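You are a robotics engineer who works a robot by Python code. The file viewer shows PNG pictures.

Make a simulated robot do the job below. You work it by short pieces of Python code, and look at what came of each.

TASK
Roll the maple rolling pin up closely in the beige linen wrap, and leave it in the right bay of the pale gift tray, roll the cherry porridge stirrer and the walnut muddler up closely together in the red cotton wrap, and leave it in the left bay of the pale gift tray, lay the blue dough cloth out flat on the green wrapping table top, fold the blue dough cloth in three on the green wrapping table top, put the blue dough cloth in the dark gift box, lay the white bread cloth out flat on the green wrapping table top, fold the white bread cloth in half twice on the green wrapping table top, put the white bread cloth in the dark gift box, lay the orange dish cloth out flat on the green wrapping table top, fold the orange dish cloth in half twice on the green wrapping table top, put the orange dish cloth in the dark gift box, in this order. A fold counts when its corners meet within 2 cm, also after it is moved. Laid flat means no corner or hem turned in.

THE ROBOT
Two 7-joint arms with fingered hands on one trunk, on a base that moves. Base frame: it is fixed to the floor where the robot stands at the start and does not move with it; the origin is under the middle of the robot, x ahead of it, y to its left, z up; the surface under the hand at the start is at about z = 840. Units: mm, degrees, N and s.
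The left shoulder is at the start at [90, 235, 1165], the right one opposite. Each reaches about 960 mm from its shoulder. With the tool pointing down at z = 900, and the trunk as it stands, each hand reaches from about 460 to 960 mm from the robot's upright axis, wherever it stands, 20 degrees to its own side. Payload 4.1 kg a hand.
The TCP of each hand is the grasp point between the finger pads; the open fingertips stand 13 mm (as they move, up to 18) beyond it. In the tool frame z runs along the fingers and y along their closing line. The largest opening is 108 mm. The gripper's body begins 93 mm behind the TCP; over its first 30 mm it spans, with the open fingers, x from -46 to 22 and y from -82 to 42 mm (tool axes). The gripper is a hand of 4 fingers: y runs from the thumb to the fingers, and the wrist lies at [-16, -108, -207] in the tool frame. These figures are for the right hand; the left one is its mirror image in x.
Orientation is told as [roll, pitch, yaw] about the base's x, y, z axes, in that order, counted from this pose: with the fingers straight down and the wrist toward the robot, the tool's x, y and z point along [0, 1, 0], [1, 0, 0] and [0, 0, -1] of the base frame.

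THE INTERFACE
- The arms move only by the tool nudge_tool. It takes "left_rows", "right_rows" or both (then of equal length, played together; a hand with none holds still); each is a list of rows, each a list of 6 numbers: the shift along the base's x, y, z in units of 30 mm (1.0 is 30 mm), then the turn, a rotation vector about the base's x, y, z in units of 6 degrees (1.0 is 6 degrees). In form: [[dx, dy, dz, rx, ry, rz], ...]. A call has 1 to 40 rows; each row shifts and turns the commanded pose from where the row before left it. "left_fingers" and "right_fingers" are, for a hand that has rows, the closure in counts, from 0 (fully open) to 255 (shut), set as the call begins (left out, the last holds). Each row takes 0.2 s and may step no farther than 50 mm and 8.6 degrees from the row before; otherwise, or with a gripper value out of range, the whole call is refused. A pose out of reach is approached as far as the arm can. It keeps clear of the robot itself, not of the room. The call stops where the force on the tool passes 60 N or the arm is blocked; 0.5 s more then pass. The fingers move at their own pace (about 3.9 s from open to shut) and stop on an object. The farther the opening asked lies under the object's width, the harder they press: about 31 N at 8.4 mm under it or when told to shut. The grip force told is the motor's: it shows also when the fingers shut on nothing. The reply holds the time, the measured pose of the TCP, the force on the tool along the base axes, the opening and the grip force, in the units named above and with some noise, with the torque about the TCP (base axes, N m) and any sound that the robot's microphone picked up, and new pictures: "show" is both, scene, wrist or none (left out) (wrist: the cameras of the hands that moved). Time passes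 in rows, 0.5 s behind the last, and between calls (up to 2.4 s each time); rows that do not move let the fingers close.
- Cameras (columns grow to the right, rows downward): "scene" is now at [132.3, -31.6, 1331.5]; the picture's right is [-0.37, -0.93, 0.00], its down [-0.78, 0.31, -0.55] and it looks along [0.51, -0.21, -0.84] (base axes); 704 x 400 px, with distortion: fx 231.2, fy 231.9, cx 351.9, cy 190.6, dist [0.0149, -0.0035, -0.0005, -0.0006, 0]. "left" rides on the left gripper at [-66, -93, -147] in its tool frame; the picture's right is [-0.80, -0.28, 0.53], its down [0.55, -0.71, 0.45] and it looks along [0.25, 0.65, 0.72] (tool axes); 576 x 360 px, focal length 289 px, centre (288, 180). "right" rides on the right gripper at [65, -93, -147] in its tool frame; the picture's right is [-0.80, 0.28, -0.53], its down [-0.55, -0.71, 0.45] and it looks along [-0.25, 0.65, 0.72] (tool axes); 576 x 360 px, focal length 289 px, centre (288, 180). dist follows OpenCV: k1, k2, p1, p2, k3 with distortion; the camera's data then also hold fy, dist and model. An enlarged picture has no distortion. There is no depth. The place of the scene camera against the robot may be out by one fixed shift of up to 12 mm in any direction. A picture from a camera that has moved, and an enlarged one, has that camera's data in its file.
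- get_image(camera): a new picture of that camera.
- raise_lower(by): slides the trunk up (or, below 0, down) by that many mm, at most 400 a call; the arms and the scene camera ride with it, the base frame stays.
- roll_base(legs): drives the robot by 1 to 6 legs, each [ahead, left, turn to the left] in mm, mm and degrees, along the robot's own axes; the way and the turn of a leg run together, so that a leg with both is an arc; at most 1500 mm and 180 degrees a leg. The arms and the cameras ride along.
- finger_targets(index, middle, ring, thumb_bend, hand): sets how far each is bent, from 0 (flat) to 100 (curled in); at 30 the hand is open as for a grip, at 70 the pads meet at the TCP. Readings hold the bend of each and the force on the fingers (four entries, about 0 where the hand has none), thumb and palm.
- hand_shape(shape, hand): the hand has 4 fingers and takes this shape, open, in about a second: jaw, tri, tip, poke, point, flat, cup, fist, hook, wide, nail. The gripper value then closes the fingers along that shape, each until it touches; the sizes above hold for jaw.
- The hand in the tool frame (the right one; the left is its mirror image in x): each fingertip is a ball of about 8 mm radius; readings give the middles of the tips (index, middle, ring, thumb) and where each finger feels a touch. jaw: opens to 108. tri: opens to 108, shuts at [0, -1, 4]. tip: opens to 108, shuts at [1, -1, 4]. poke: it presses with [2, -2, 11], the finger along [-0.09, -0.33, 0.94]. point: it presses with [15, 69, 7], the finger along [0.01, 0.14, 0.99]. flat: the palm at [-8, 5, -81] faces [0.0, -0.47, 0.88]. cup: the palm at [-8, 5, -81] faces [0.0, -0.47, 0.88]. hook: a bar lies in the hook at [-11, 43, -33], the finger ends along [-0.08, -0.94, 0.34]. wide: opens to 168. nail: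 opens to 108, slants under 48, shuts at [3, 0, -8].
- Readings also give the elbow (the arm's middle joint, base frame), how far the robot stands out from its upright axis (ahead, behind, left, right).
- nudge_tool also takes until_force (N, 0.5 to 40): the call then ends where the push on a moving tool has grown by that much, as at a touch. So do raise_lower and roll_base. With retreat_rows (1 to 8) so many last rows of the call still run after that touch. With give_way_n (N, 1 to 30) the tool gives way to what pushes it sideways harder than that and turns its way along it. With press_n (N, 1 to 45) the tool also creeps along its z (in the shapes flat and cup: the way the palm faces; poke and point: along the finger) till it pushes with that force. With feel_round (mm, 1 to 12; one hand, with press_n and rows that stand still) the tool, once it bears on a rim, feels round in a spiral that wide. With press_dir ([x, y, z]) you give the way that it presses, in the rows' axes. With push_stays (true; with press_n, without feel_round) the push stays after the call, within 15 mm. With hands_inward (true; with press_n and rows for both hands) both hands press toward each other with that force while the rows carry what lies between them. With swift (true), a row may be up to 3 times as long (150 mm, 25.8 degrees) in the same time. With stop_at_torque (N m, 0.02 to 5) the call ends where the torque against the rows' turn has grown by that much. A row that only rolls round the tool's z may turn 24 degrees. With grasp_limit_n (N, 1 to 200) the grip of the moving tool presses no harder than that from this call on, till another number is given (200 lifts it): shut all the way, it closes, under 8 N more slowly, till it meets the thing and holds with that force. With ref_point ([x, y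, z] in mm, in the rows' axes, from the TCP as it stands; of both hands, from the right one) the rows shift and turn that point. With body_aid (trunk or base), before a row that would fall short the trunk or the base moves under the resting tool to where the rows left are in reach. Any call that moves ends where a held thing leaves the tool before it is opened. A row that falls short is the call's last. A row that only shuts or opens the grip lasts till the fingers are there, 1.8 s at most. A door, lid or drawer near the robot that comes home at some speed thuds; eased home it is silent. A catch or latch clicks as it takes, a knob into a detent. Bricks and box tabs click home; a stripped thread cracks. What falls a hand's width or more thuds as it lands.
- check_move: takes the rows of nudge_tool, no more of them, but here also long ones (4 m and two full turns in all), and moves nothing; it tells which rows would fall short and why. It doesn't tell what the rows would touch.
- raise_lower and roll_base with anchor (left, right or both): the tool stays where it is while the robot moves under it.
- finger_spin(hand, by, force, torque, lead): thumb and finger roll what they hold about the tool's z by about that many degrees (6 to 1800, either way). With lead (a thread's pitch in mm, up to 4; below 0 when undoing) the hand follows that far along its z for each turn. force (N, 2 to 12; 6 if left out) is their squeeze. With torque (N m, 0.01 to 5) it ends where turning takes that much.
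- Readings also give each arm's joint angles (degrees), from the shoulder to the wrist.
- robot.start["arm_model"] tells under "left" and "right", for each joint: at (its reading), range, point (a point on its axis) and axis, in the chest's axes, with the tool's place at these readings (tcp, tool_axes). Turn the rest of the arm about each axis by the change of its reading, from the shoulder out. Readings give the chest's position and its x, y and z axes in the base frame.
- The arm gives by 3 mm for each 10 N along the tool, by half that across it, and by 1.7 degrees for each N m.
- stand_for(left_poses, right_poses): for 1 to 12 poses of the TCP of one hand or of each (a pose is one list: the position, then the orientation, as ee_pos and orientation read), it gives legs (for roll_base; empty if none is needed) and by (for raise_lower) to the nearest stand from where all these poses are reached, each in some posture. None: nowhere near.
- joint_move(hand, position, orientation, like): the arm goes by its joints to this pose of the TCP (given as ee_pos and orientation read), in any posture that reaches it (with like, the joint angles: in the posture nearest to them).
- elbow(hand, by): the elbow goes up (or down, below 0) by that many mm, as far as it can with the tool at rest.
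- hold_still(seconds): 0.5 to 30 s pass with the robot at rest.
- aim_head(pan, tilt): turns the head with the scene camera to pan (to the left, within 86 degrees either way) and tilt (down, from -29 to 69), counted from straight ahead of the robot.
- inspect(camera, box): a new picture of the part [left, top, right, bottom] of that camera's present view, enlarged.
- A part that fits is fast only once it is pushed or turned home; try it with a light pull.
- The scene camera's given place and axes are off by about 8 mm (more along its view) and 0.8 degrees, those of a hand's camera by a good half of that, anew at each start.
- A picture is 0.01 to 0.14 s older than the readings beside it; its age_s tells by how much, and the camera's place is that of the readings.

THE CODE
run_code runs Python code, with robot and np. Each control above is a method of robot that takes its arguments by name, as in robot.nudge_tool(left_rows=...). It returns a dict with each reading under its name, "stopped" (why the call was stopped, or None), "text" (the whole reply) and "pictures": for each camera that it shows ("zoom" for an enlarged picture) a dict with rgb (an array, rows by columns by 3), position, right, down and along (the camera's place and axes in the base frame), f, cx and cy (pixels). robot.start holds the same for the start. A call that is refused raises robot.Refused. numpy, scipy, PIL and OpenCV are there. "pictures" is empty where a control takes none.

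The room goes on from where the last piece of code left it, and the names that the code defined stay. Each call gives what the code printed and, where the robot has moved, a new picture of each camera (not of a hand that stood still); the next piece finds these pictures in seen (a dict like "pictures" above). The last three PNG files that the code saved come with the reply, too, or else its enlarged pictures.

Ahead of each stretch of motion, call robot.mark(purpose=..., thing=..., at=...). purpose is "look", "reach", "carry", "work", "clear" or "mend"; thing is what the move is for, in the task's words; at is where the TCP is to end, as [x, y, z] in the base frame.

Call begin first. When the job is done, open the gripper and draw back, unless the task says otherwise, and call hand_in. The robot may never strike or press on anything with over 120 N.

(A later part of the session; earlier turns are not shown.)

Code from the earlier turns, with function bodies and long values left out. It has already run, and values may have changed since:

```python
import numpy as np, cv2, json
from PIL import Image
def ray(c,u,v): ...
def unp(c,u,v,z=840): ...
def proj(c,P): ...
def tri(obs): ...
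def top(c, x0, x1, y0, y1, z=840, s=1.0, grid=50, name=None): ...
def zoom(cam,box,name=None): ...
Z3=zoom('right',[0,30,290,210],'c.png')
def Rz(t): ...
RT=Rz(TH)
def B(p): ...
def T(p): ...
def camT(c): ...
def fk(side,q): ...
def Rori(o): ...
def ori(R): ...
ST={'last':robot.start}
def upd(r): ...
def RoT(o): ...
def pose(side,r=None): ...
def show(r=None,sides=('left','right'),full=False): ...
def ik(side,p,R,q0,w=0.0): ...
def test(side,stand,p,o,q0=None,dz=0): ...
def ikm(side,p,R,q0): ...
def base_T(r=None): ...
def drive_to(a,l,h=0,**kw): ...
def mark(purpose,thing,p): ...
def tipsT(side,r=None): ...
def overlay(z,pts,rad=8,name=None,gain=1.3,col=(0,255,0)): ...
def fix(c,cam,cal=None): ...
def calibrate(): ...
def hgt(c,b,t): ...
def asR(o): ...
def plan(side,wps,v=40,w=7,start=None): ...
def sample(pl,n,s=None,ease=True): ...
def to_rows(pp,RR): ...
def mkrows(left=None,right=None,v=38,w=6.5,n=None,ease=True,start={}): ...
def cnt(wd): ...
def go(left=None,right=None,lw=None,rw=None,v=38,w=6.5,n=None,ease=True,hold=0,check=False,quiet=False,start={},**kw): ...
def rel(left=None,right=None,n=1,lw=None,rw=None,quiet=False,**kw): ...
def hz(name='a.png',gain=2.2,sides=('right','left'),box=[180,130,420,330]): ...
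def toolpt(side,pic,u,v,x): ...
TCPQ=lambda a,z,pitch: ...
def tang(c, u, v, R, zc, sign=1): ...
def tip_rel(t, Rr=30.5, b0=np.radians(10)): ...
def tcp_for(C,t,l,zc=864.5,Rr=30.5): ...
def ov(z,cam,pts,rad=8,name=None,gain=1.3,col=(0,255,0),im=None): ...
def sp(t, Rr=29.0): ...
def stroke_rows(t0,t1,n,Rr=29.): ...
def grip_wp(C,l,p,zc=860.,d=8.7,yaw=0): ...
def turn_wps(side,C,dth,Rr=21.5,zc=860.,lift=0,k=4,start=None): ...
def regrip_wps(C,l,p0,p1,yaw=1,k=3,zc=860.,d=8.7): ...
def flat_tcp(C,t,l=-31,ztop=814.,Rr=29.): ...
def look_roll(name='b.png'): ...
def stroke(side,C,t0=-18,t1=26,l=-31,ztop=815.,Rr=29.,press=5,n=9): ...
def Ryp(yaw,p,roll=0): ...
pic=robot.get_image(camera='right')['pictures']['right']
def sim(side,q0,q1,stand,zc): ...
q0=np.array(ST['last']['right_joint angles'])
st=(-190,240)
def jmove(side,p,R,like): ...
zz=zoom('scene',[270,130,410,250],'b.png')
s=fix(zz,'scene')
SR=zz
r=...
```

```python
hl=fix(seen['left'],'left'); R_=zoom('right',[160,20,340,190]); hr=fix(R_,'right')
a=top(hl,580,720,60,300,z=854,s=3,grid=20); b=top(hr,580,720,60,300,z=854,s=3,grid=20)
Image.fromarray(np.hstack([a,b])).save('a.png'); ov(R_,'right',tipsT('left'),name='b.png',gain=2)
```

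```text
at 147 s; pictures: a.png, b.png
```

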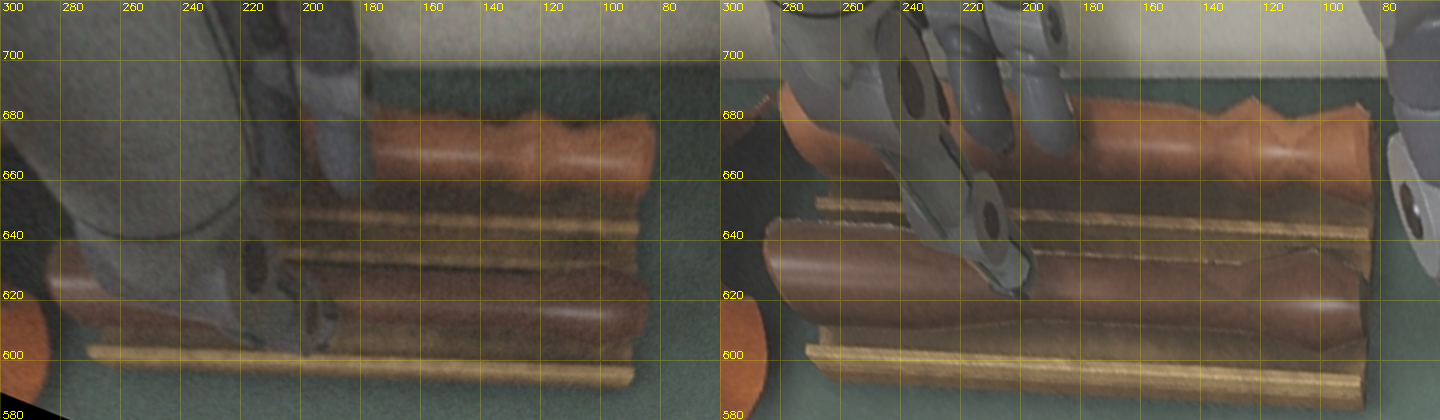

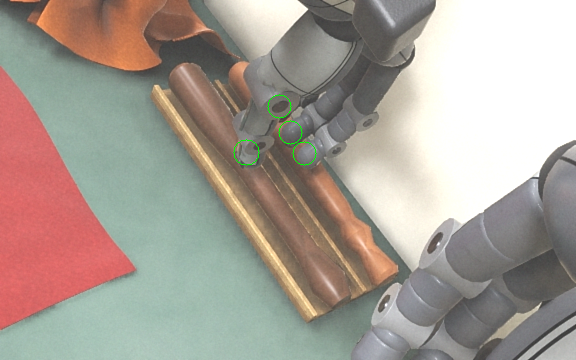

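```python
r=go(left=[((623,184,871),(0,0,-2.6))],v=10,quiet=True)
r=rel(left=(0,0,861.5-pose('left')[0][2]),n=4,until_force=6,quiet=True); show(r,['left'])
r=rel(left=(0,0,0),n=1,lw=0,grasp_limit_n=9,quiet=True); show(r,['left'],full=True)
R_=zoom('right',[160,20,340,190]); ov(R_,'right',tipsT('left'),name='b.png',gain=2)
```

```text
STOPPED: stopped in row 4 (left hand): the force on the tool changed by as much as was asked; the commanded pose now lies on the row's line, as far along as the tool got
left pos [623.4 184.7 866.1] ori [ 0.1 -0.3 -2.6] F [-2.   0.   2.6] w 27.3 gf 0.0 ff [0.1, 1.9, 0.0, 0.0, 0.0, 0.0]
  | left joints allow a turn about the tool's z of: [40.0, -30.0]
  | stopped in row 4 (left hand): the force on the tool changed by as much as was asked; the commanded pose now lies on the row's line, as far along as the tool got
left pos [623.3 184.5 865.8] ori [ 0.1 -0.2 -2.7] F [-0.6  0.2  5. ] w 9.1 gf 8.5 ff [5.7, 2.9, 0.3, 0.0, 8.8, 0.1]
   q [71.7, 10.5, -77.4, 52.3, 40.7, -56.5, 67.8] elbow [ 256.  429. 1128.] tips [[633.3, 175.3, 861.6], [633.3, 193.9, 861.7], [635.6, 210.7, 865.6], [607.6, 185.1, 863.0]]
  | left joints allow a turn about the tool's z of: [40.0, -30.0]
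at 152 s; pictures: scene, left, b.png
```

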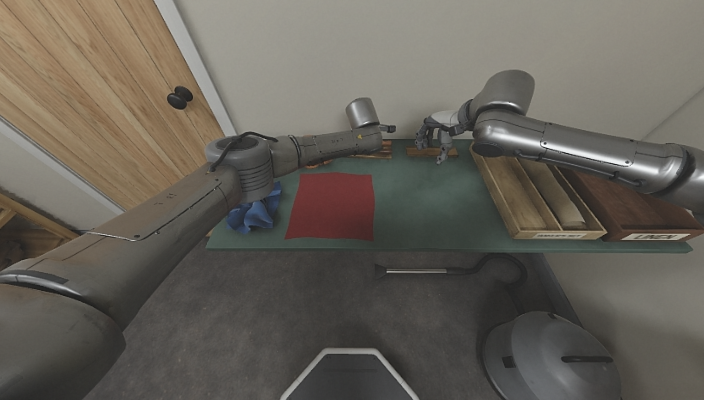

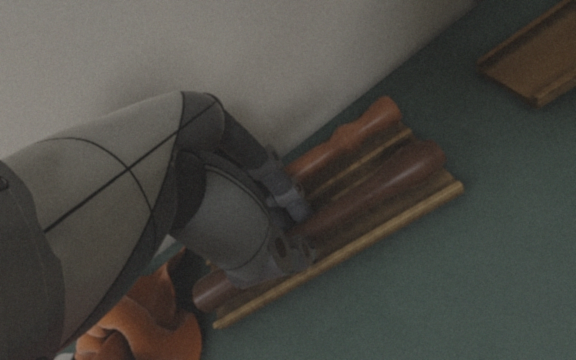

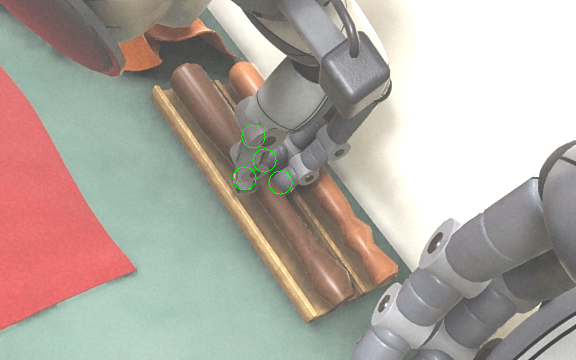

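```python
mark('carry','walnut muddler',(430,288,862))
r=rel(left=(0,0,14),n=4,quiet=True); show(r,['left'],full=True)
R_=zoom('right',[160,20,340,190]); ov(R_,'right',[],name='b.png',gain=2)
```

```text
left pos [622.9 184.9 878.6] ori [ 0.1 -0.2 -2.7] F [-0.7  0.6  0.3] w 8.6 gf 8.4 ff [4.7, 2.4, 0.2, 0.1, 7.4, 0.0]
   q [72.2, 11.6, -76.6, 54.6, 40.9, -58.2, 67.9] elbow [ 259.  435. 1134.] tips [[630.5, 175.1, 874.5], [632.9, 194.3, 874.5], [635.1, 211.1, 878.4], [605.9, 184.9, 875.0]]
  | left joints allow a turn about the tool's z of: [40.0, -30.0]
at 153 s; pictures: scene, left, b.png
```

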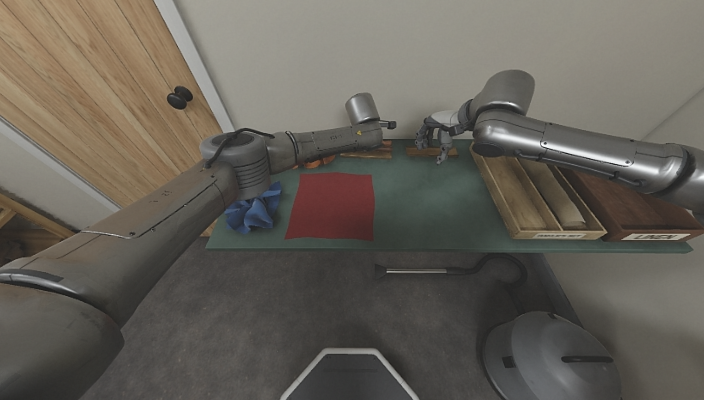

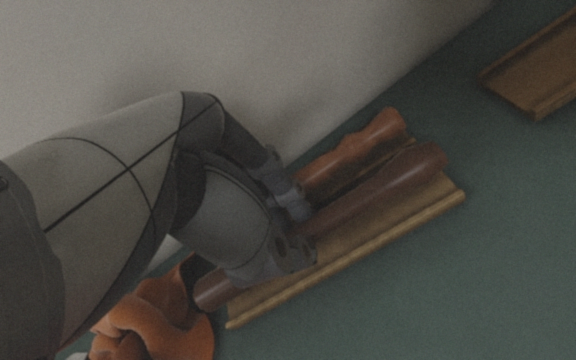

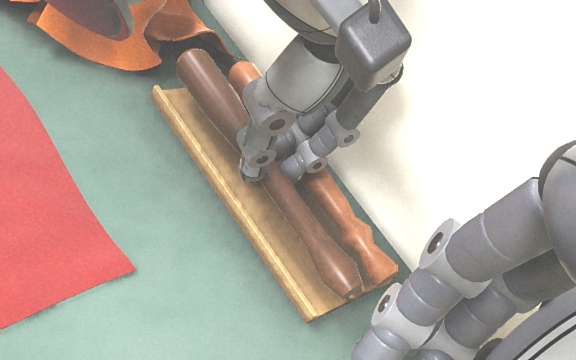

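```python
r=go(left=[((612,188,890),(0,0,-2.6)),((560,215,893),(0,0,-2)),((450,284,885),(0,0,-1)),((433.5,292,867),(0,0,-0.8))],v=[10,22,28,10],quiet=True); show(r,['left'],full=True)
zz=zoom('scene',[270,130,410,250],'b.png'); s=fix(zz,'scene')
hl=fix(robot.get_image(camera='left')['pictures']['left'],'left')
a=top(hl,380,480,160,420,z=855,s=2.5,grid=20); b=top(s,380,480,160,420,z=855,s=2.5,grid=20)
Image.fromarray(np.vstack([a,b])).save('a.png')
```

```text
left pos [434.2 291.  868. ] ori [-0.1  0.3 -1. ] F [-1.1 -0.8  0.8] w 8.6 gf 8.4 ff [4.4, 2.5, 0.1, 0.0, 7.1, 0.0]
   q [55.9, 37.5, -76.5, 110.2, 24.8, -80.0, 87.5] elbow [ 202.  629. 1090.] tips [[442.1, 281.5, 863.9], [443.9, 300.8, 863.7], [445.7, 317.6, 867.6], [417.2, 290.5, 864.6]]
  | left joints allow a turn about the tool's z of: [70.0, -90.0]
at 157 s; pictures: scene, left, b.png, a.png
```

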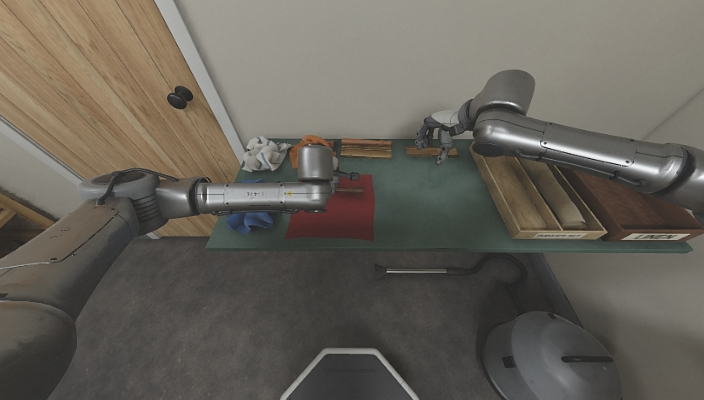

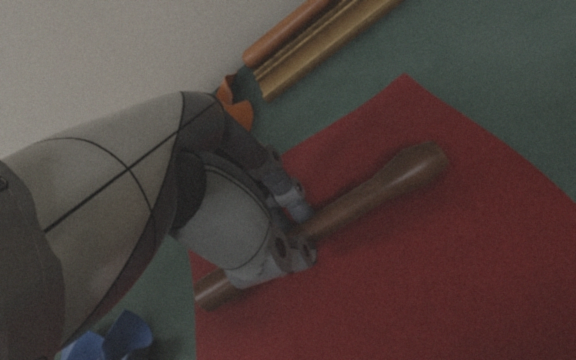

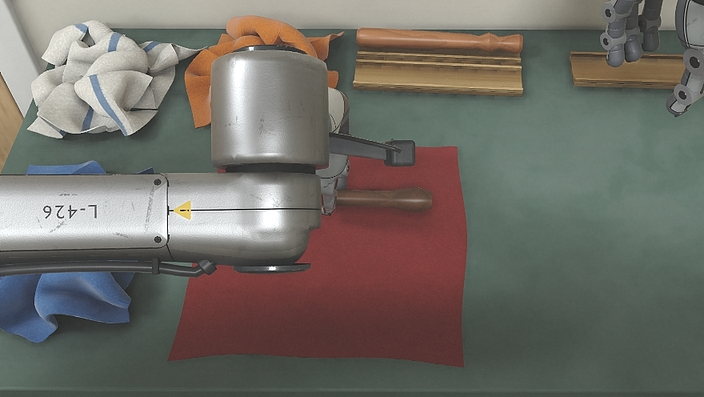

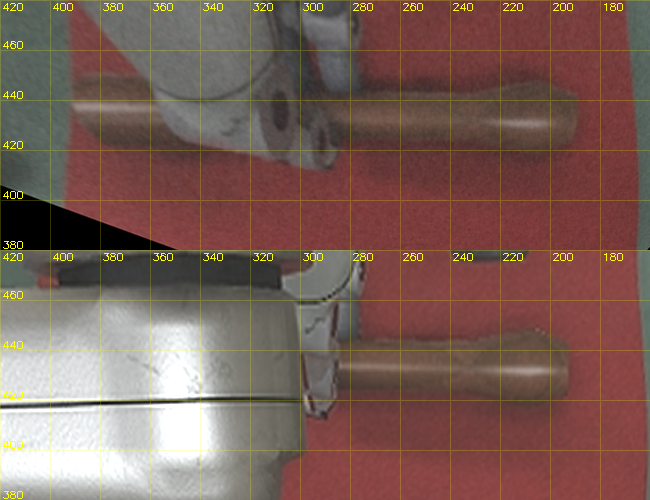

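```python
r=rel(left=(0,0,-6),n=3,until_force=5,quiet=True); show(r,['left'])
mark('clear','walnut muddler',(470,400,930))
r=rel(left=(0,0,1),n=3,lw=26,quiet=True)
r=go(left=[((434,293,890),(0,0,-1))],v=14,quiet=True)
mark('reach','cherry porridge stirrer',(672,190,866))
r=go(left=[((450,350,925),(0,0,-1)),((470,420,945),(0,0,-1))],right=[((610,150,945),(0,-3,5)),((668,190,898),(0,-3,-2.6))],rw=23,v=[34,18],quiet=True); show(r,full=True)
zz=zoom('scene',[270,130,410,250],'b.png'); s=fix(zz,'scene')
hr=fix(robot.get_image(camera='right')['pictures']['right'],'right'); L=zoom('left',[380,0,576,140]); hl=fix(L,'left')
a=top(hr,620,730,60,300,z=852.5,s=3,grid=20); b=top(hl,620,730,60,300,z=852.5,s=3,grid=20)
Image.fromarray(np.hstack([a,b])).save('a.png'); ov(L,'left',[],name='c.png',gain=2)
```

```text
left pos [433.5 291.3 861.4] ori [-0.1  0.3 -1. ] F [-1.   0.1  0.5] w 8.6 gf 9.3 ff [4.8, 2.7, 0.3, 0.0, 7.5, 0.0]
  | left joints allow a turn about the tool's z of: [70.0, -90.0]
left pos [469.1 420.3 945.3] ori [-0.1  0.2 -0.5] F [-2.4 -0.1  2. ] w 24.7 gf 0.1 ff [0.0, 0.0, 0.1, 0.0, 0.0, 0.0]
   q [57.6, 55.2, -69.0, 114.9, 36.7, -72.7, 77.1] elbow [ 169.  721. 1161.] tips [[488.8, 411.4, 941.3], [488.6, 429.5, 941.4], [490.5, 446.8, 944.4], [447.6, 422.1, 942.9]]
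right pos [664.6 192.4 899.8] ori [ 0.2 -4.4 -2.9] F [-19.1  -3.5   3.8] w 21.6 gf 0.0 ff [0.0, 18.2, 0.1, 0.0, 0.0, 0.0]
   q [68.2, 17.2, -67.7, 54.1, 33.4, -58.2, 65.3] elbow [ 258.  -13. 1122.] tips [[684.4, 200.4, 897.4], [680.5, 181.9, 897.6], [683.1, 163.7, 900.8], [646.1, 192.4, 896.0]]
  | left joints allow a turn about the tool's z of: [230.0, -100.0]
  | right joints allow a turn about the tool's z of: [30.0, -40.0]
at 165 s; pictures: scene, right, left, b.png, a.png, c.png
```

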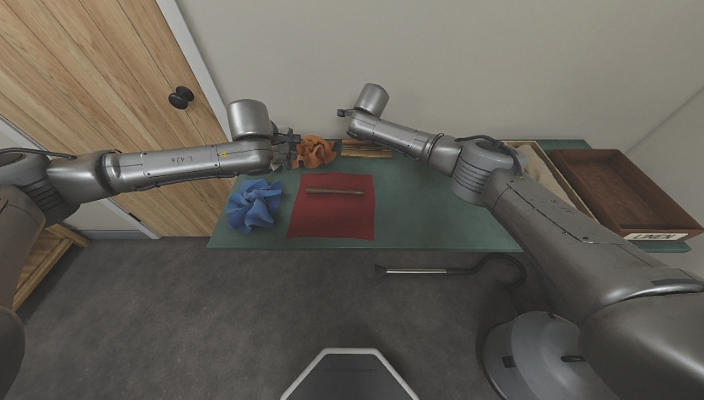

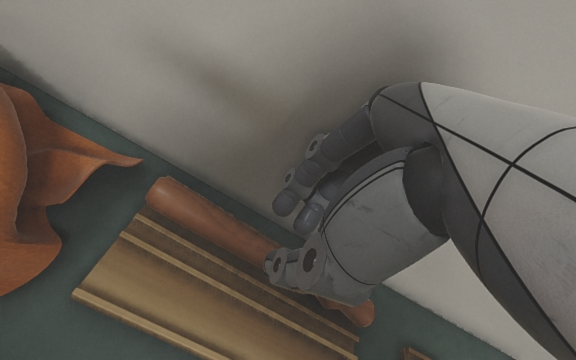

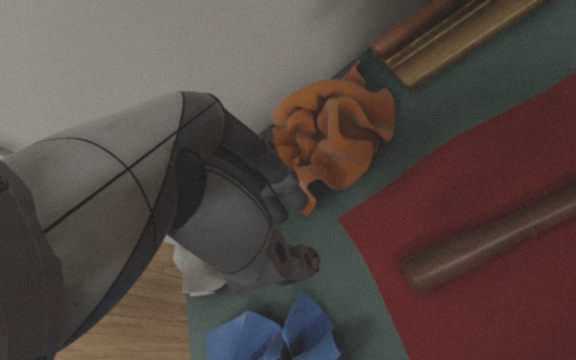

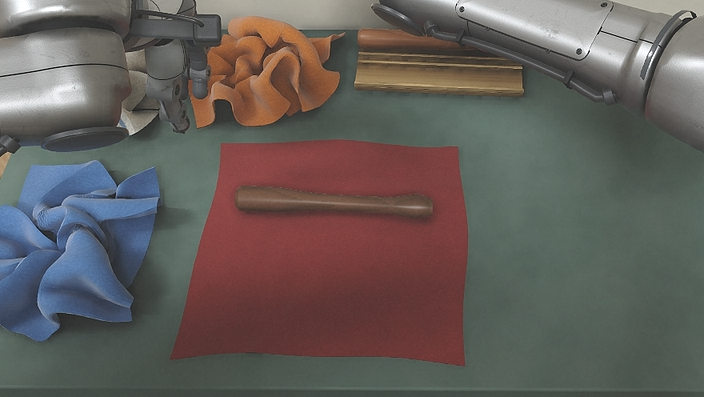

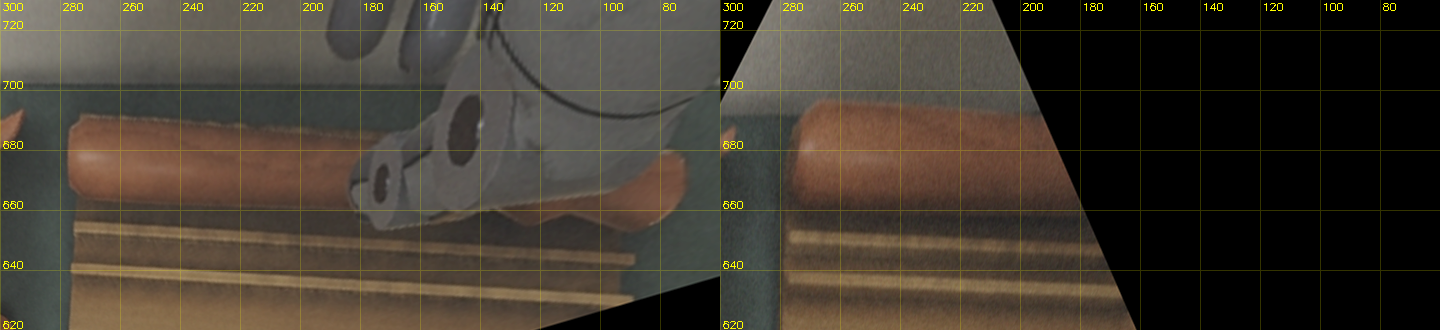

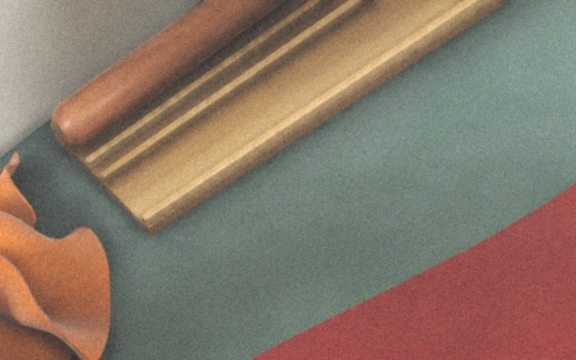

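```python
mark('mend','cherry porridge stirrer',(662.5,190,867))
r=go(right=[((662,190,893),(0,-7,-2.6)),((662.5,190,878),(0,-7,-2.6))],v=[4,8],start={'right':(np.array([668,190,898.]),Rori((0,-3,-2.6)))},quiet=True); show(r,['right'],full=True)
```

```text
right pos [663.2 192.5 879. ] ori [-0.3 -7.6 -2.7] F [-4.   0.4  1.8] w 23.9 gf 0.0 ff [0.0, 2.6, 0.0, 0.1, 0.0, 0.0]
   q [65.3, 17.4, -68.6, 55.9, 26.6, -56.4, 69.5] elbow [ 251.  -19. 1104.] tips [[683.1, 200.4, 877.6], [684.6, 182.9, 876.8], [681.7, 163.8, 881.4], [644.0, 192.7, 873.0]]
  | right joints allow a turn about the tool's z of: [40.0, -40.0]
at 166 s; pictures: scene, right
```

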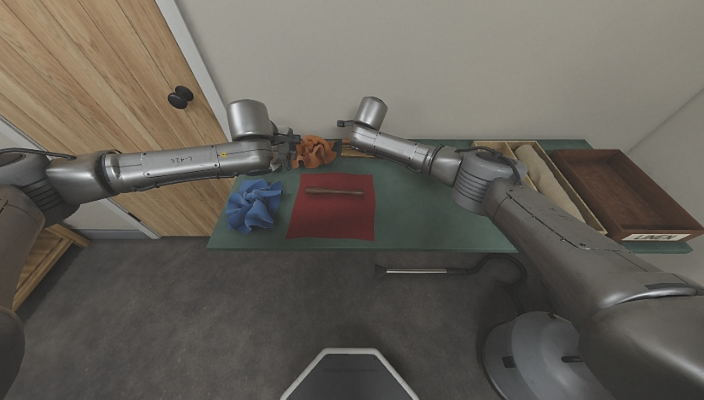

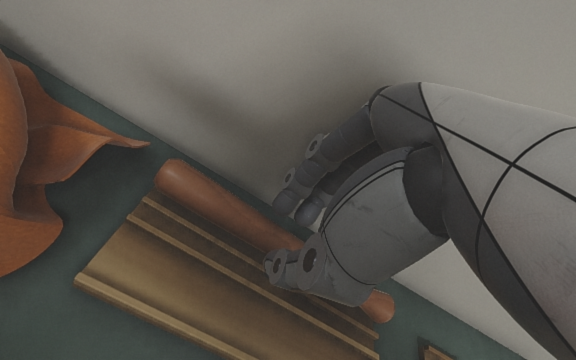

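```python
mark('reach','cherry porridge stirrer',(661.5,190,867))
r=rel(right=(-1.5,-2,-3),n=1,quiet=True)
r=rel(right=(0,0,-9.5),n=5,until_force=6,quiet=True); show(r,['right'],full=True)
R_=zoom('right',[130,130,410,340]); ov(R_,'right',[],name='b.png',gain=2)
```

```text
STOPPED: stopped in row 5 (right hand): the force on the tool changed by as much as was asked; the commanded pose now lies on the row's line, as far along as the tool got
right pos [660.9 188.5 869. ] ori [-0.3 -7.  -2.6] F [-0.7 -0.8  0.3] w 23.9 gf 0.1 ff [0.1, 0.0, 0.0, 0.0, 0.1, 0.0]
   q [65.0, 17.8, -69.9, 55.9, 27.3, -55.5, 70.0] elbow [ 249.  -23. 1103.] tips [[679.6, 195.7, 867.6], [680.5, 177.7, 867.4], [679.4, 159.8, 871.2], [641.5, 188.7, 863.2]]
  | right joints allow a turn about the tool's z of: [40.0, -40.0]
  | stopped in row 5 (right hand): the force on the tool changed by as much as was asked; the commanded pose now lies on the row's line, as far along as the tool got
at 170 s; pictures: scene, right, b.png
```

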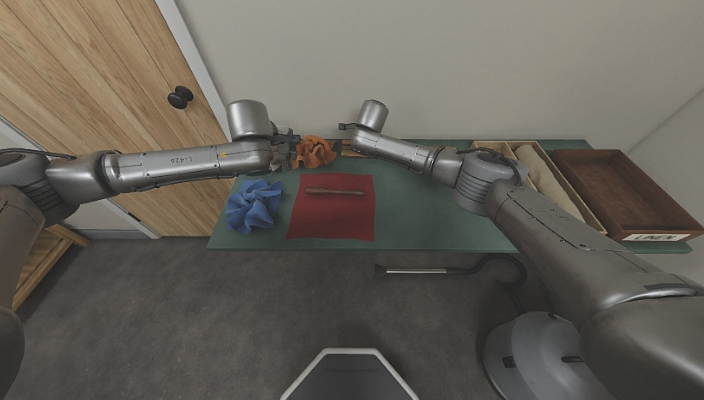

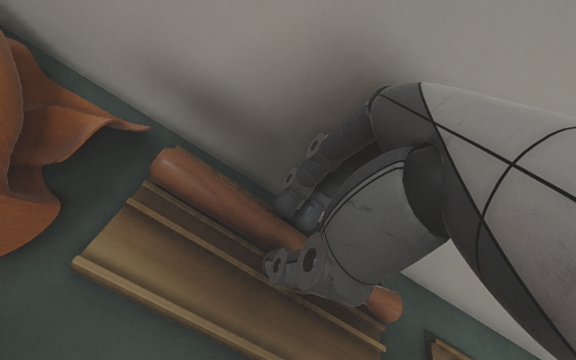

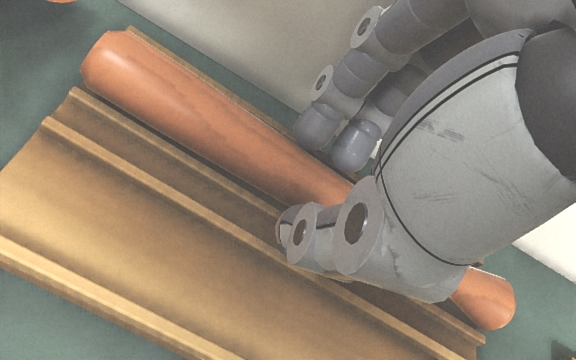

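```python
r=rel(right=(2,0,-2),n=4,rw=0,grasp_limit_n=9,quiet=True); show(r,['right'],full=True)
if r['right_grip_width']>6:
    mark('carry','cherry porridge stirrer',(394,296,863))
    r=rel(right=(-1,0,14),n=4,quiet=True); show(r,['right'],full=True)
R_=zoom('right',[130,130,410,340]); ov(R_,'right',[],name='b.png',gain=2)
zz=zoom('scene',[270,130,410,250],'a.png'); s=fix(zz,'scene')
```

```text
right pos [661.6 189.  870. ] ori [-0.3 -7.1 -2.5] F [-3.  -1.9  3.8] w 10.4 gf 4.7 ff [1.4, 1.9, 1.0, 0.1, 5.9, 0.0]
   q [65.2, 17.5, -69.9, 55.1, 27.6, -55.1, 69.6] elbow [ 251.  -21. 1103.] tips [[676.1, 197.5, 867.3], [675.1, 178.2, 868.1], [669.4, 160.8, 871.0], [649.8, 189.5, 865.7]]
  | right joints allow a turn about the tool's z of: [40.0, -40.0]
STOPPED: stopped in row 4 (right hand): the held thing left the tool; the commanded pose is now the measured one
right pos [661.5 188.8 881.1] ori [-0.2 -7.  -2.6] F [ 0.7 -1.2 -0.1] w 8.1 gf 0.1 ff [0.0, 0.1, 0.0, 0.0, 0.0, 0.0]
   q [65.5, 18.4, -69.1, 57.3, 27.8, -56.8, 69.5] elbow [ 251.  -26. 1107.] tips [[672.9, 196.2, 879.3], [671.0, 178.2, 878.2], [667.8, 159.9, 882.4], [654.8, 189.9, 878.1]]
  | right joints allow a turn about the tool's z of: [40.0, -40.0]
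  | stopped in row 4 (right hand): the held thing left the tool; the commanded pose is now the measured one
at 173 s; pictures: scene, right, b.png, a.png
```

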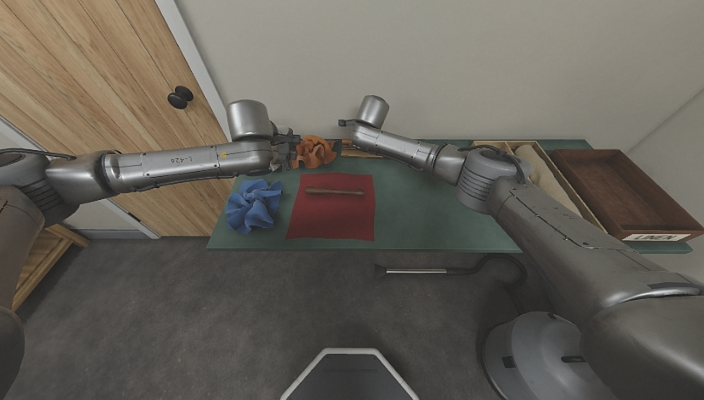

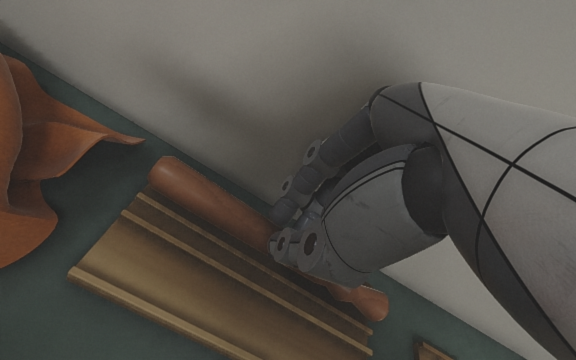

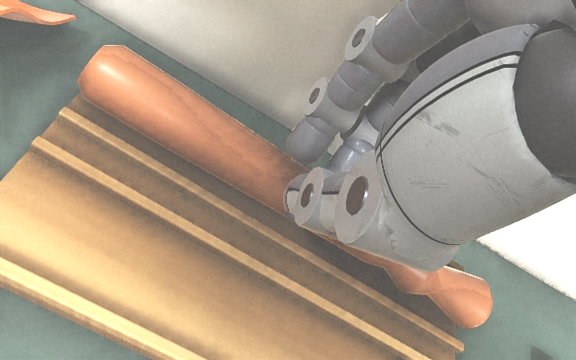

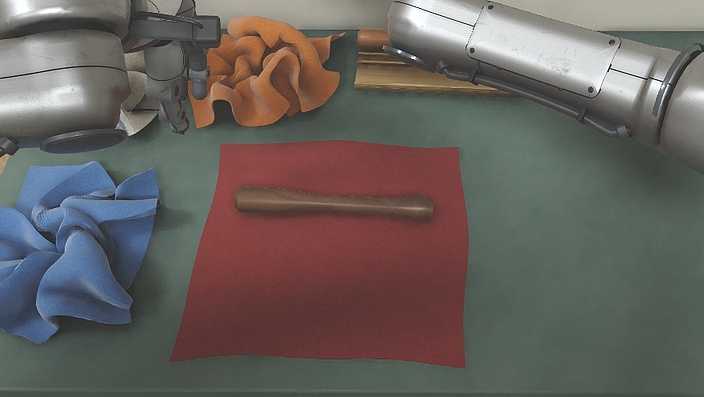

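```python
hr=fix(R_,'right'); print(hr['position'].round(1))
sR=fix(SR,'scene')
a=top(hr,590,720,170,300,z=850.5,s=5,grid=10); b=top(hr,590,720,170,300,z=854,s=5,grid=10)
Image.fromarray(np.hstack([a,b])).save('a.png')
L=zoom('left',[360,0,520,100]); hl=fix(L,'left')
a=top(hl,590,720,170,300,z=850.5,s=5,grid=10); b=top(fix(Z3,'right'),590,720,170,300,z=850.5,s=5,grid=10)
Image.fromarray(np.hstack([a,b])).save('b.png')
```

```text
[ 555.9  258.6 1010.7]
at 173 s; pictures: a.png, b.png
```

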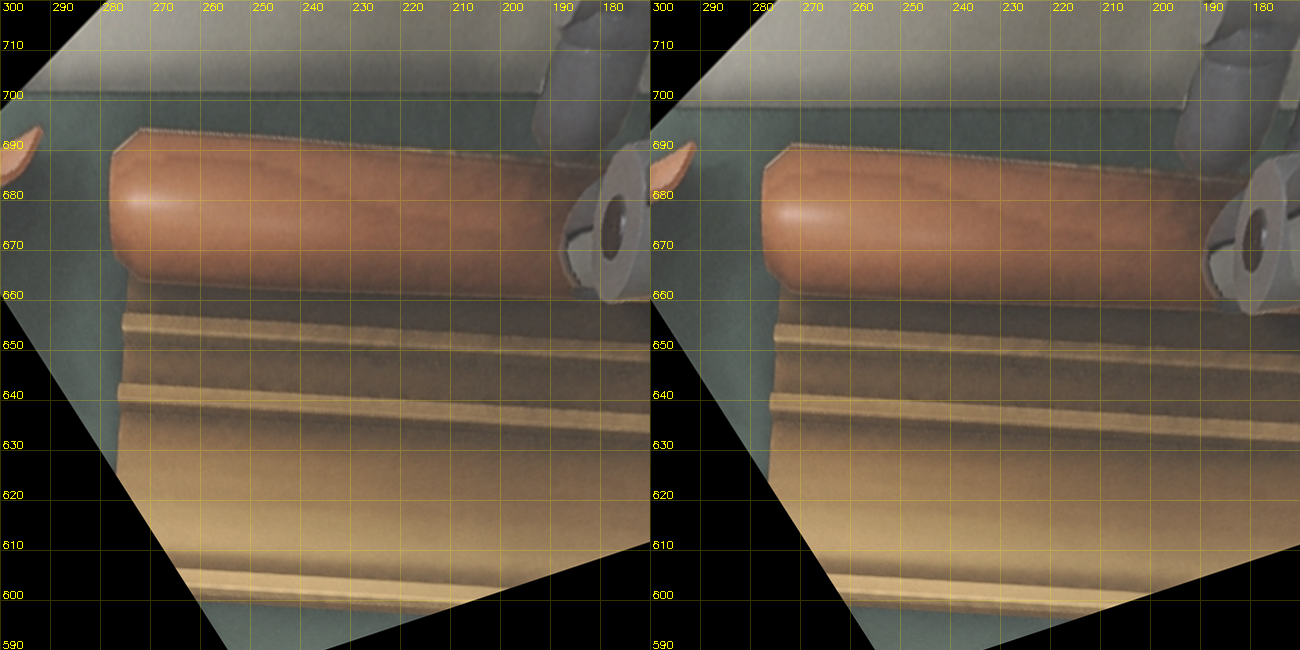

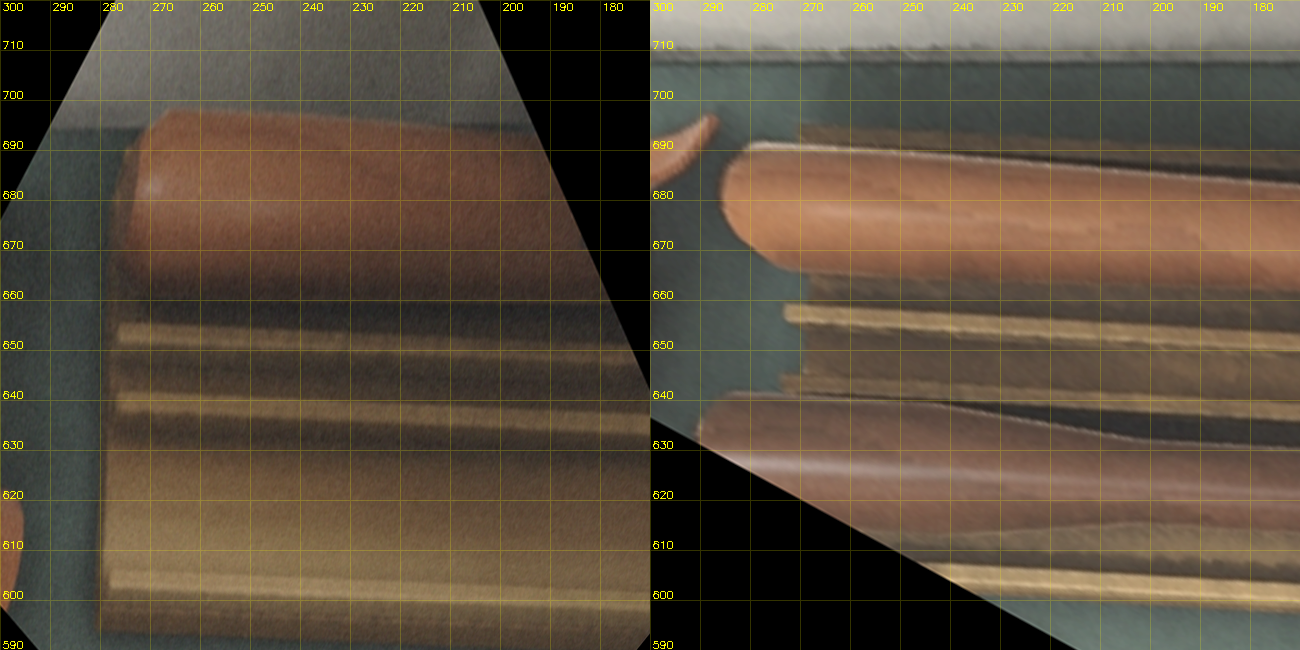

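```python
mark('mend','cherry porridge stirrer',(671,190,863))
r=go(right=[((636,188,890),(0,-6,-2.6))],v=14,quiet=True)
r=upd(robot.hand_shape(shape='tip',hand='right'))
r=rel(right=(0,0,0),n=1,rw=24,quiet=True); r=rel(right=(0,0,0),n=5,quiet=True) if r['right_grip_width']>27 else r
show(r,['right'],full=True); print(r['right_fingertips'],r['right_bend'])
R_=zoom('right',[130,70,450,340]); ov(R_,'right',tipsT('right'),name='b.png',gain=2)
```

```text
right pos [636.2 187.8 890.2] ori [ 0.1 -6.3 -2.7] F [ 0.8 -1.8  0.9] w 22.1 gf 0.0 ff [0.0, 0.0, 0.0, 0.0, 0.0, 0.1]
   q [63.6, 21.8, -67.7, 66.8, 26.5, -62.4, 71.4] elbow [ 247.  -51. 1103.] tips [[652.0, 188.9, 887.9], [626.0, 179.0, 941.9], [620.6, 161.4, 949.3], [619.9, 188.4, 887.0]]
  | right joints allow a turn about the tool's z of: [50.0, -70.0]
[[1.8, 15.4, 4.0], [-9.2, -4.0, -52.5], [-27.0, -7.7, -60.4], [-0.2, -16.5, 1.4]] [64.0, 94.0, 96.0, 62.0]
at 178 s; pictures: scene, right, b.png
```

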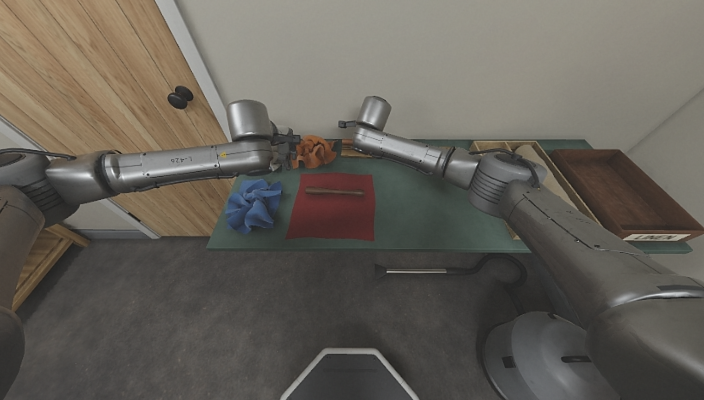

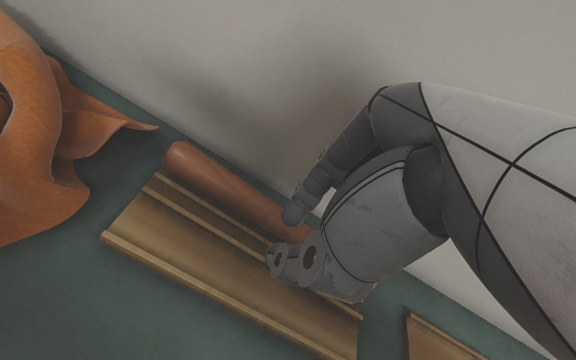

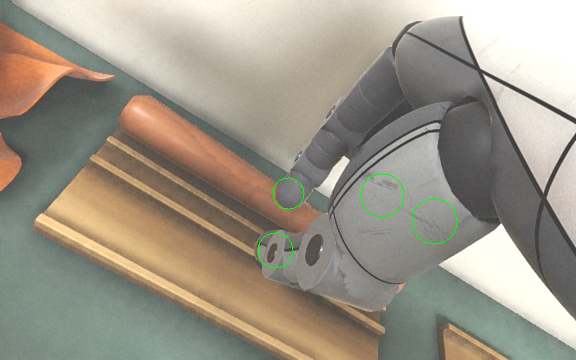

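```python
r=go(right=[((662,186,886),(0,-6,-2.6))],v=10,rw=29,quiet=True)
r=rel(right=(671-pose('right')[0][0],0,-6),n=4,until_force=6,quiet=True); show(r,['right'],full=True)
if not r['stopped']:
    r=rel(right=(0,0,862.5-pose('right')[0][2]),n=7,until_force=6,quiet=True); show(r,['right'],full=True)
R_=zoom('right',[130,70,450,340]); ov(R_,'right',[],name='b.png',gain=2)
```

```text
right pos [671.7 186.5 880.4] ori [ 0.  -5.7 -2.7] F [-0.5 -1.2 -0.6] w 30.7 gf 0.1 ff [0.0, 0.0, 0.1, 0.0, 0.0, 0.0]
   q [66.7, 16.6, -68.0, 52.2, 30.6, -55.1, 65.9] elbow [ 254.  -12. 1112.] tips [[693.3, 185.8, 878.2], [662.3, 178.3, 930.5], [657.5, 160.1, 939.2], [649.3, 186.4, 875.4]]
  | right joints allow a turn about the tool's z of: [30.0, -40.0]
STOPPED: stopped in row 7 (right hand): the force on the tool changed by as much as was asked; the commanded pose now lies on the row's line, as far along as the tool got
right pos [670.6 186.9 864.5] ori [ 0.  -5.7 -2.7] F [-0.3 -0.3  2.4] w 28.9 gf 0.1 ff [0.0, 0.1, 0.0, 0.0, 1.9, 0.0]
   q [65.8, 15.4, -68.4, 49.9, 29.8, -53.3, 66.0] elbow [ 250.   -6. 1104.] tips [[692.2, 186.1, 862.3], [661.2, 178.7, 914.6], [656.5, 160.4, 923.3], [648.9, 187.7, 859.1]]
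  | right joints allow a turn about the tool's z of: [30.0, -40.0]
  | stopped in row 7 (right hand): the force on the tool changed by as much as was asked; the commanded pose now lies on the row's line, as far along as the tool got
at 182 s; pictures: scene, right, b.png
```

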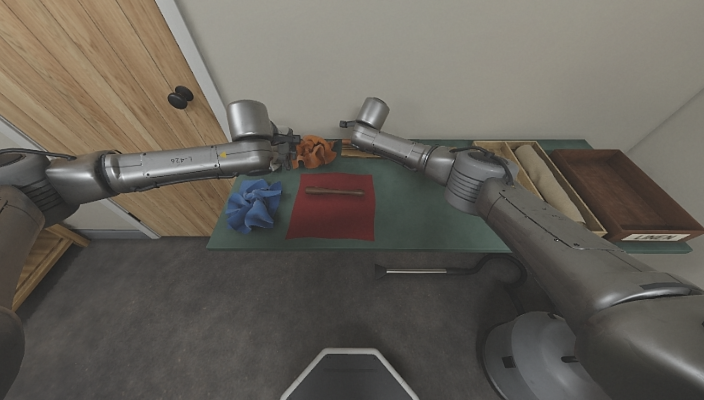

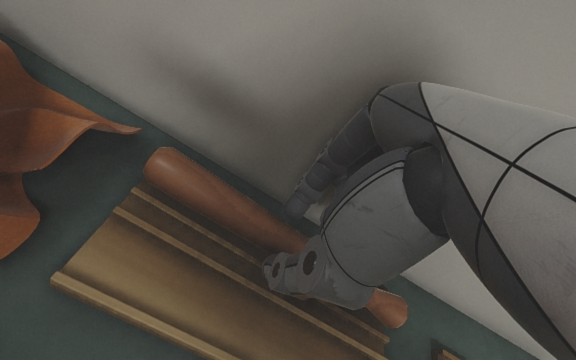

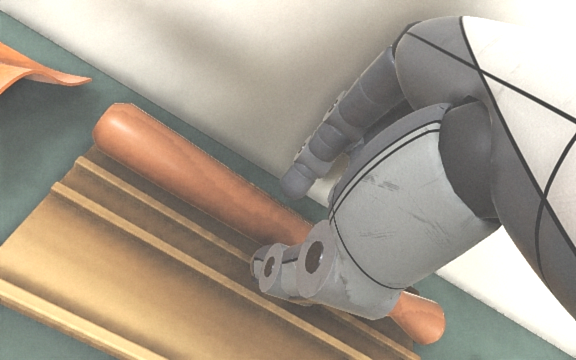

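```python
r=rel(right=(0.3,0,-0.8,0,3,0),n=3,rw=0,grasp_limit_n=8,quiet=True)
r=rel(right=(0,0,0),n=2,quiet=True); show(r,['right'],full=True)
if r['right_grip_width']>14:
    mark('carry','cherry porridge stirrer',(392,294,860))
    r=rel(right=(-2,0,15),n=4,quiet=True); show(r,['right'],full=True)
R_=zoom('right',[130,70,450,340]); ov(R_,'right',[],name='b.png',gain=2)
```

```text
right pos [671.6 186.4 863.3] ori [-0.3 -2.8 -2.8] F [-1.1 -2.2  1.5] w 15.9 gf 8.4 ff [7.1, 0.0, 0.0, 0.0, 7.8, 0.0]
   q [67.4, 13.8, -68.0, 46.0, 34.6, -53.8, 62.0] elbow [ 254.    7. 1112.] tips [[684.3, 187.1, 860.3], [664.4, 177.5, 920.5], [659.9, 159.4, 928.9], [653.0, 186.1, 859.2]]
  | right joints allow a turn about the tool's z of: [20.0, -40.0]
right pos [670.  186.7 878.3] ori [-0.3 -2.8 -2.7] F [ 0.1 -1.8 -0.7] w 15.3 gf 7.8 ff [7.1, 0.1, 0.0, 0.1, 7.4, 0.0]
   q [67.7, 15.2, -67.0, 49.3, 34.4, -56.2, 62.2] elbow [ 2.560e+02 -1.000e+00  1.116e+03] tips [[682.7, 187.5, 875.3], [663.5, 177.7, 940.7], [660.9, 160.5, 949.4], [652.6, 186.5, 874.3]]
  | right joints allow a turn about the tool's z of: [30.0, -40.0]
at 185 s; pictures: scene, right, b.png
```

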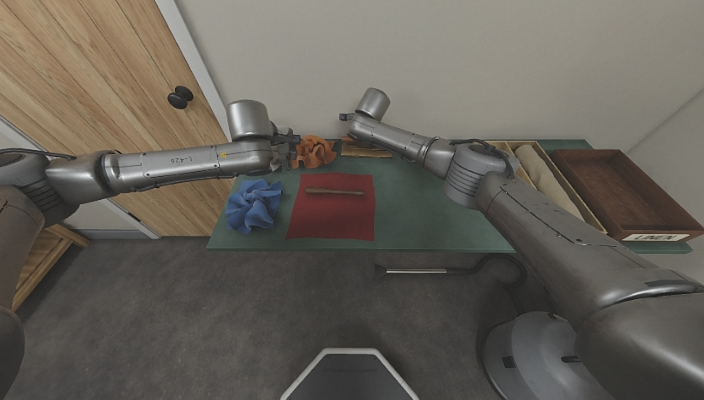

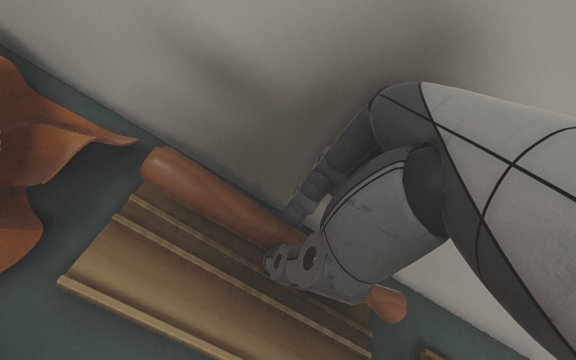

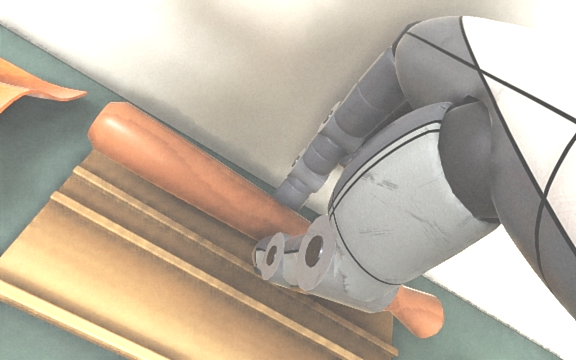

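```python
r=go(right=[((650,186,896),(0,-2,-2.6)),((535,200,900),(0,-1,-2)),((420,275,898),(0,0,-1.5)),((391,293,884),(0,0,-1.5)),((390,294,867),(0,0,-1.5))],left=[((480,480,955),(0,0,0))],v=[10,24,26,16,9],quiet=True); show(r,['right'],full=True)
zz=zoom('scene',[270,130,410,250],'b.png'); s=fix(zz,'scene')
hr=fix(robot.get_image(camera='right')['pictures']['right'],'right');hl=fix(robot.get_image(camera='left')['pictures']['left'],'left')
a=top(hr,350,480,160,420,z=853,s=2.5,grid=20); b=top(s,350,480,160,420,z=853,s=2.5,grid=20);c=top(hl,350,480,160,420,z=853,s=2.5,grid=20)
Image.fromarray(np.vstack([a,b,c])).save('a.png')
```

```text
right pos [389.  293.6 867.3] ori [ 0.   0.1 -1.4] F [ 0.1 -0.7  0.4] w 15.1 gf 7.9 ff [6.9, 0.0, 0.0, 0.1, 7.0, 0.1]
   q [52.3, 18.4, -72.7, 105.0, 17.4, -95.1, 89.2] elbow [ 205.  -50. 1029.] tips [[401.9, 294.4, 863.6], [385.8, 283.9, 929.9], [384.0, 266.7, 938.6], [371.7, 294.0, 864.4]]
  | left joints allow a turn about the tool's z of: [220.0, -110.0]
  | right joints allow a turn about the tool's z of: [30.0, -210.0]
at 190 s; pictures: scene, right, left, b.png, a.png
```

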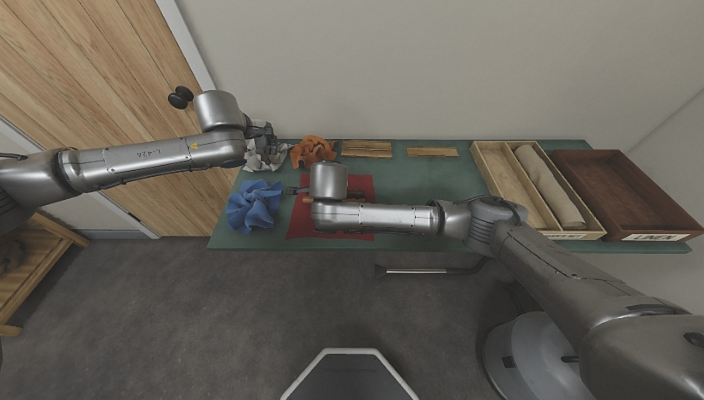

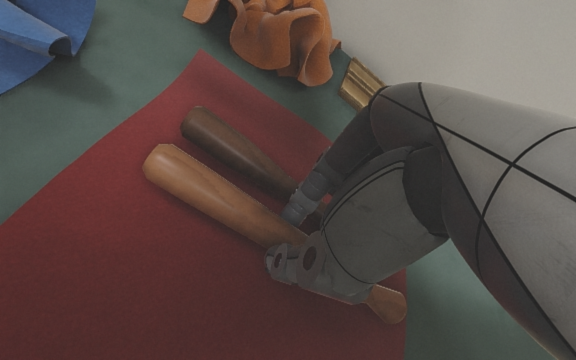

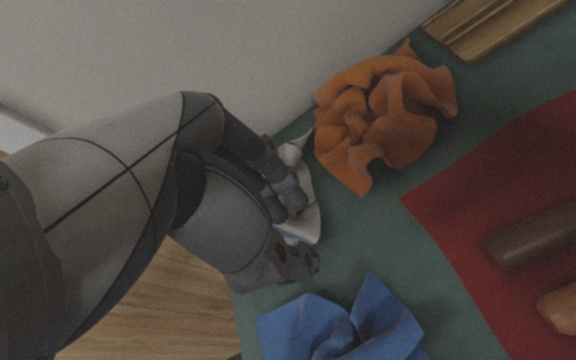

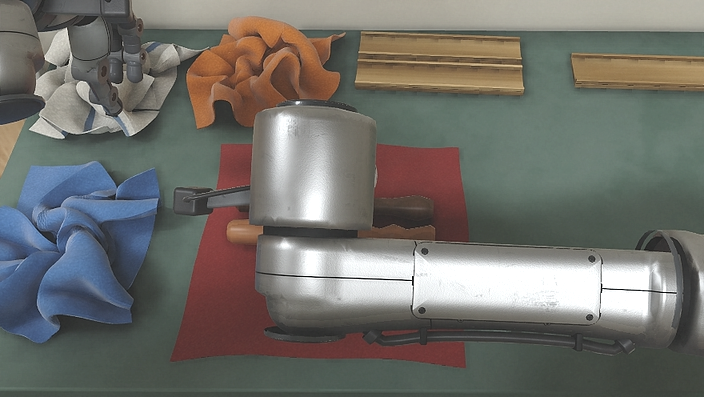

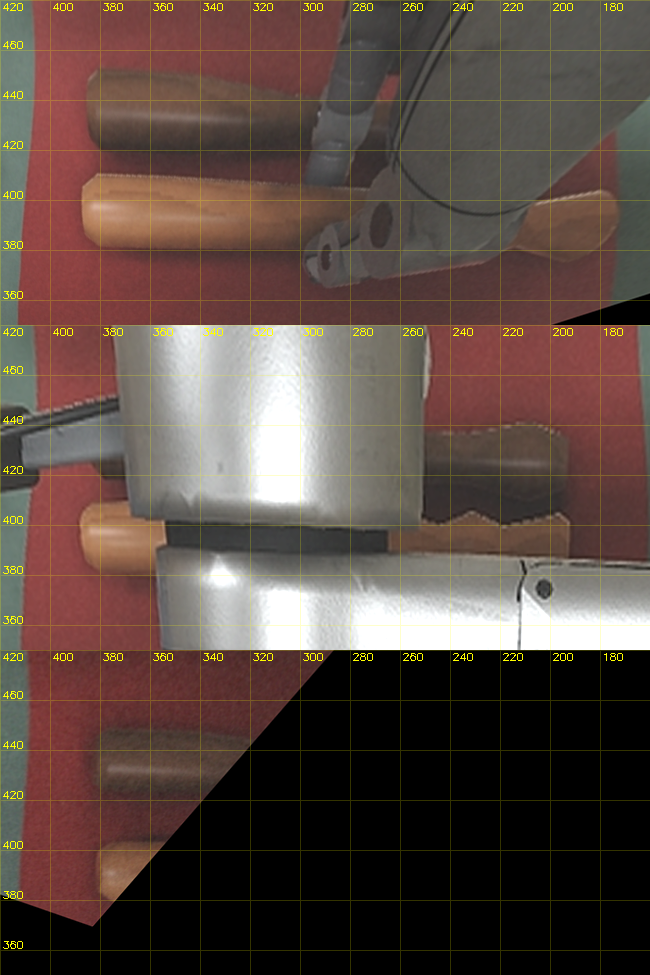

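```python
r=rel(right=(4,0,-7),n=4,until_force=5,quiet=True); show(r,['right'])
mark('clear','cherry porridge stirrer',(400,290,890))
r=rel(right=(0,0,1),n=3,rw=27,quiet=True)
r=go(right=[((393,293,892),(0,0,-1.5))],v=14,quiet=True)
mark('reach','red cotton wrap',(492,202,853))
r=go(right=[((470,212,895),(0,-1,-1)),((492,202,868),(0,-1.5,-0.7))],left=[((485,400,915),(0,-1,0)),((495,382,868),(0,-1,-0.7))],lw=22,v=[28,14],quiet=True); show(r,full=True)
zz=zoom('scene',[270,130,410,250],'b.png'); s=fix(zz,'scene')
hr=fix(robot.get_image(camera='right')['pictures']['right'],'right');hl=fix(robot.get_image(camera='left')['pictures']['left'],'left')
a=top(hr,400,560,140,440,z=839.5,s=2.3,grid=20); c=top(hl,400,560,140,440,z=839.5,s=2.3,grid=20)
Image.fromarray(np.hstack([c,a])).save('a.png')
```

```text
right pos [392.9 293.9 860.2] ori [ 0.   0.1 -1.4] F [-0.8 -1.2  0.9] w 15.1 gf 8.5 ff [6.9, 0.2, 0.1, 0.0, 7.1, 0.1]
  | right joints allow a turn about the tool's z of: [70.0, -210.0]
left pos [495.5 381.1 867.7] ori [ 0.2 -1.4 -0.6] F [-0.1 -1.1  2. ] w 21.8 gf 0.0 ff [0.0, 0.1, 0.0, 0.1, 0.1, 0.0]
   q [53.9, 45.2, -72.3, 103.6, 26.9, -68.6, 78.7] elbow [ 182.  674. 1106.] tips [[512.9, 372.4, 863.7], [514.2, 389.5, 864.5], [515.5, 408.1, 867.5], [477.0, 382.8, 863.8]]
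right pos [492. 202. 867.] ori [ 0.1 -1.5 -0.8] F [-0.8  0.1 -0.7] w 26.8 gf 0.1 ff [0.0, 0.0, 0.0, 0.0, 0.0, 0.0]
   q [53.4, 28.3, -67.8, 96.9, 21.6, -79.8, 79.2] elbow [ 209. -112. 1056.] tips [[513.2, 201.4, 862.4], [486.7, 191.4, 918.0], [481.0, 175.4, 927.5], [470.2, 201.8, 863.0]]
  | left joints allow a turn about the tool's z of: [50.0, -30.0]
  | right joints allow a turn about the tool's z of: [30.0, -150.0]
at 198 s; pictures: scene, right, left, b.png, a.png
```

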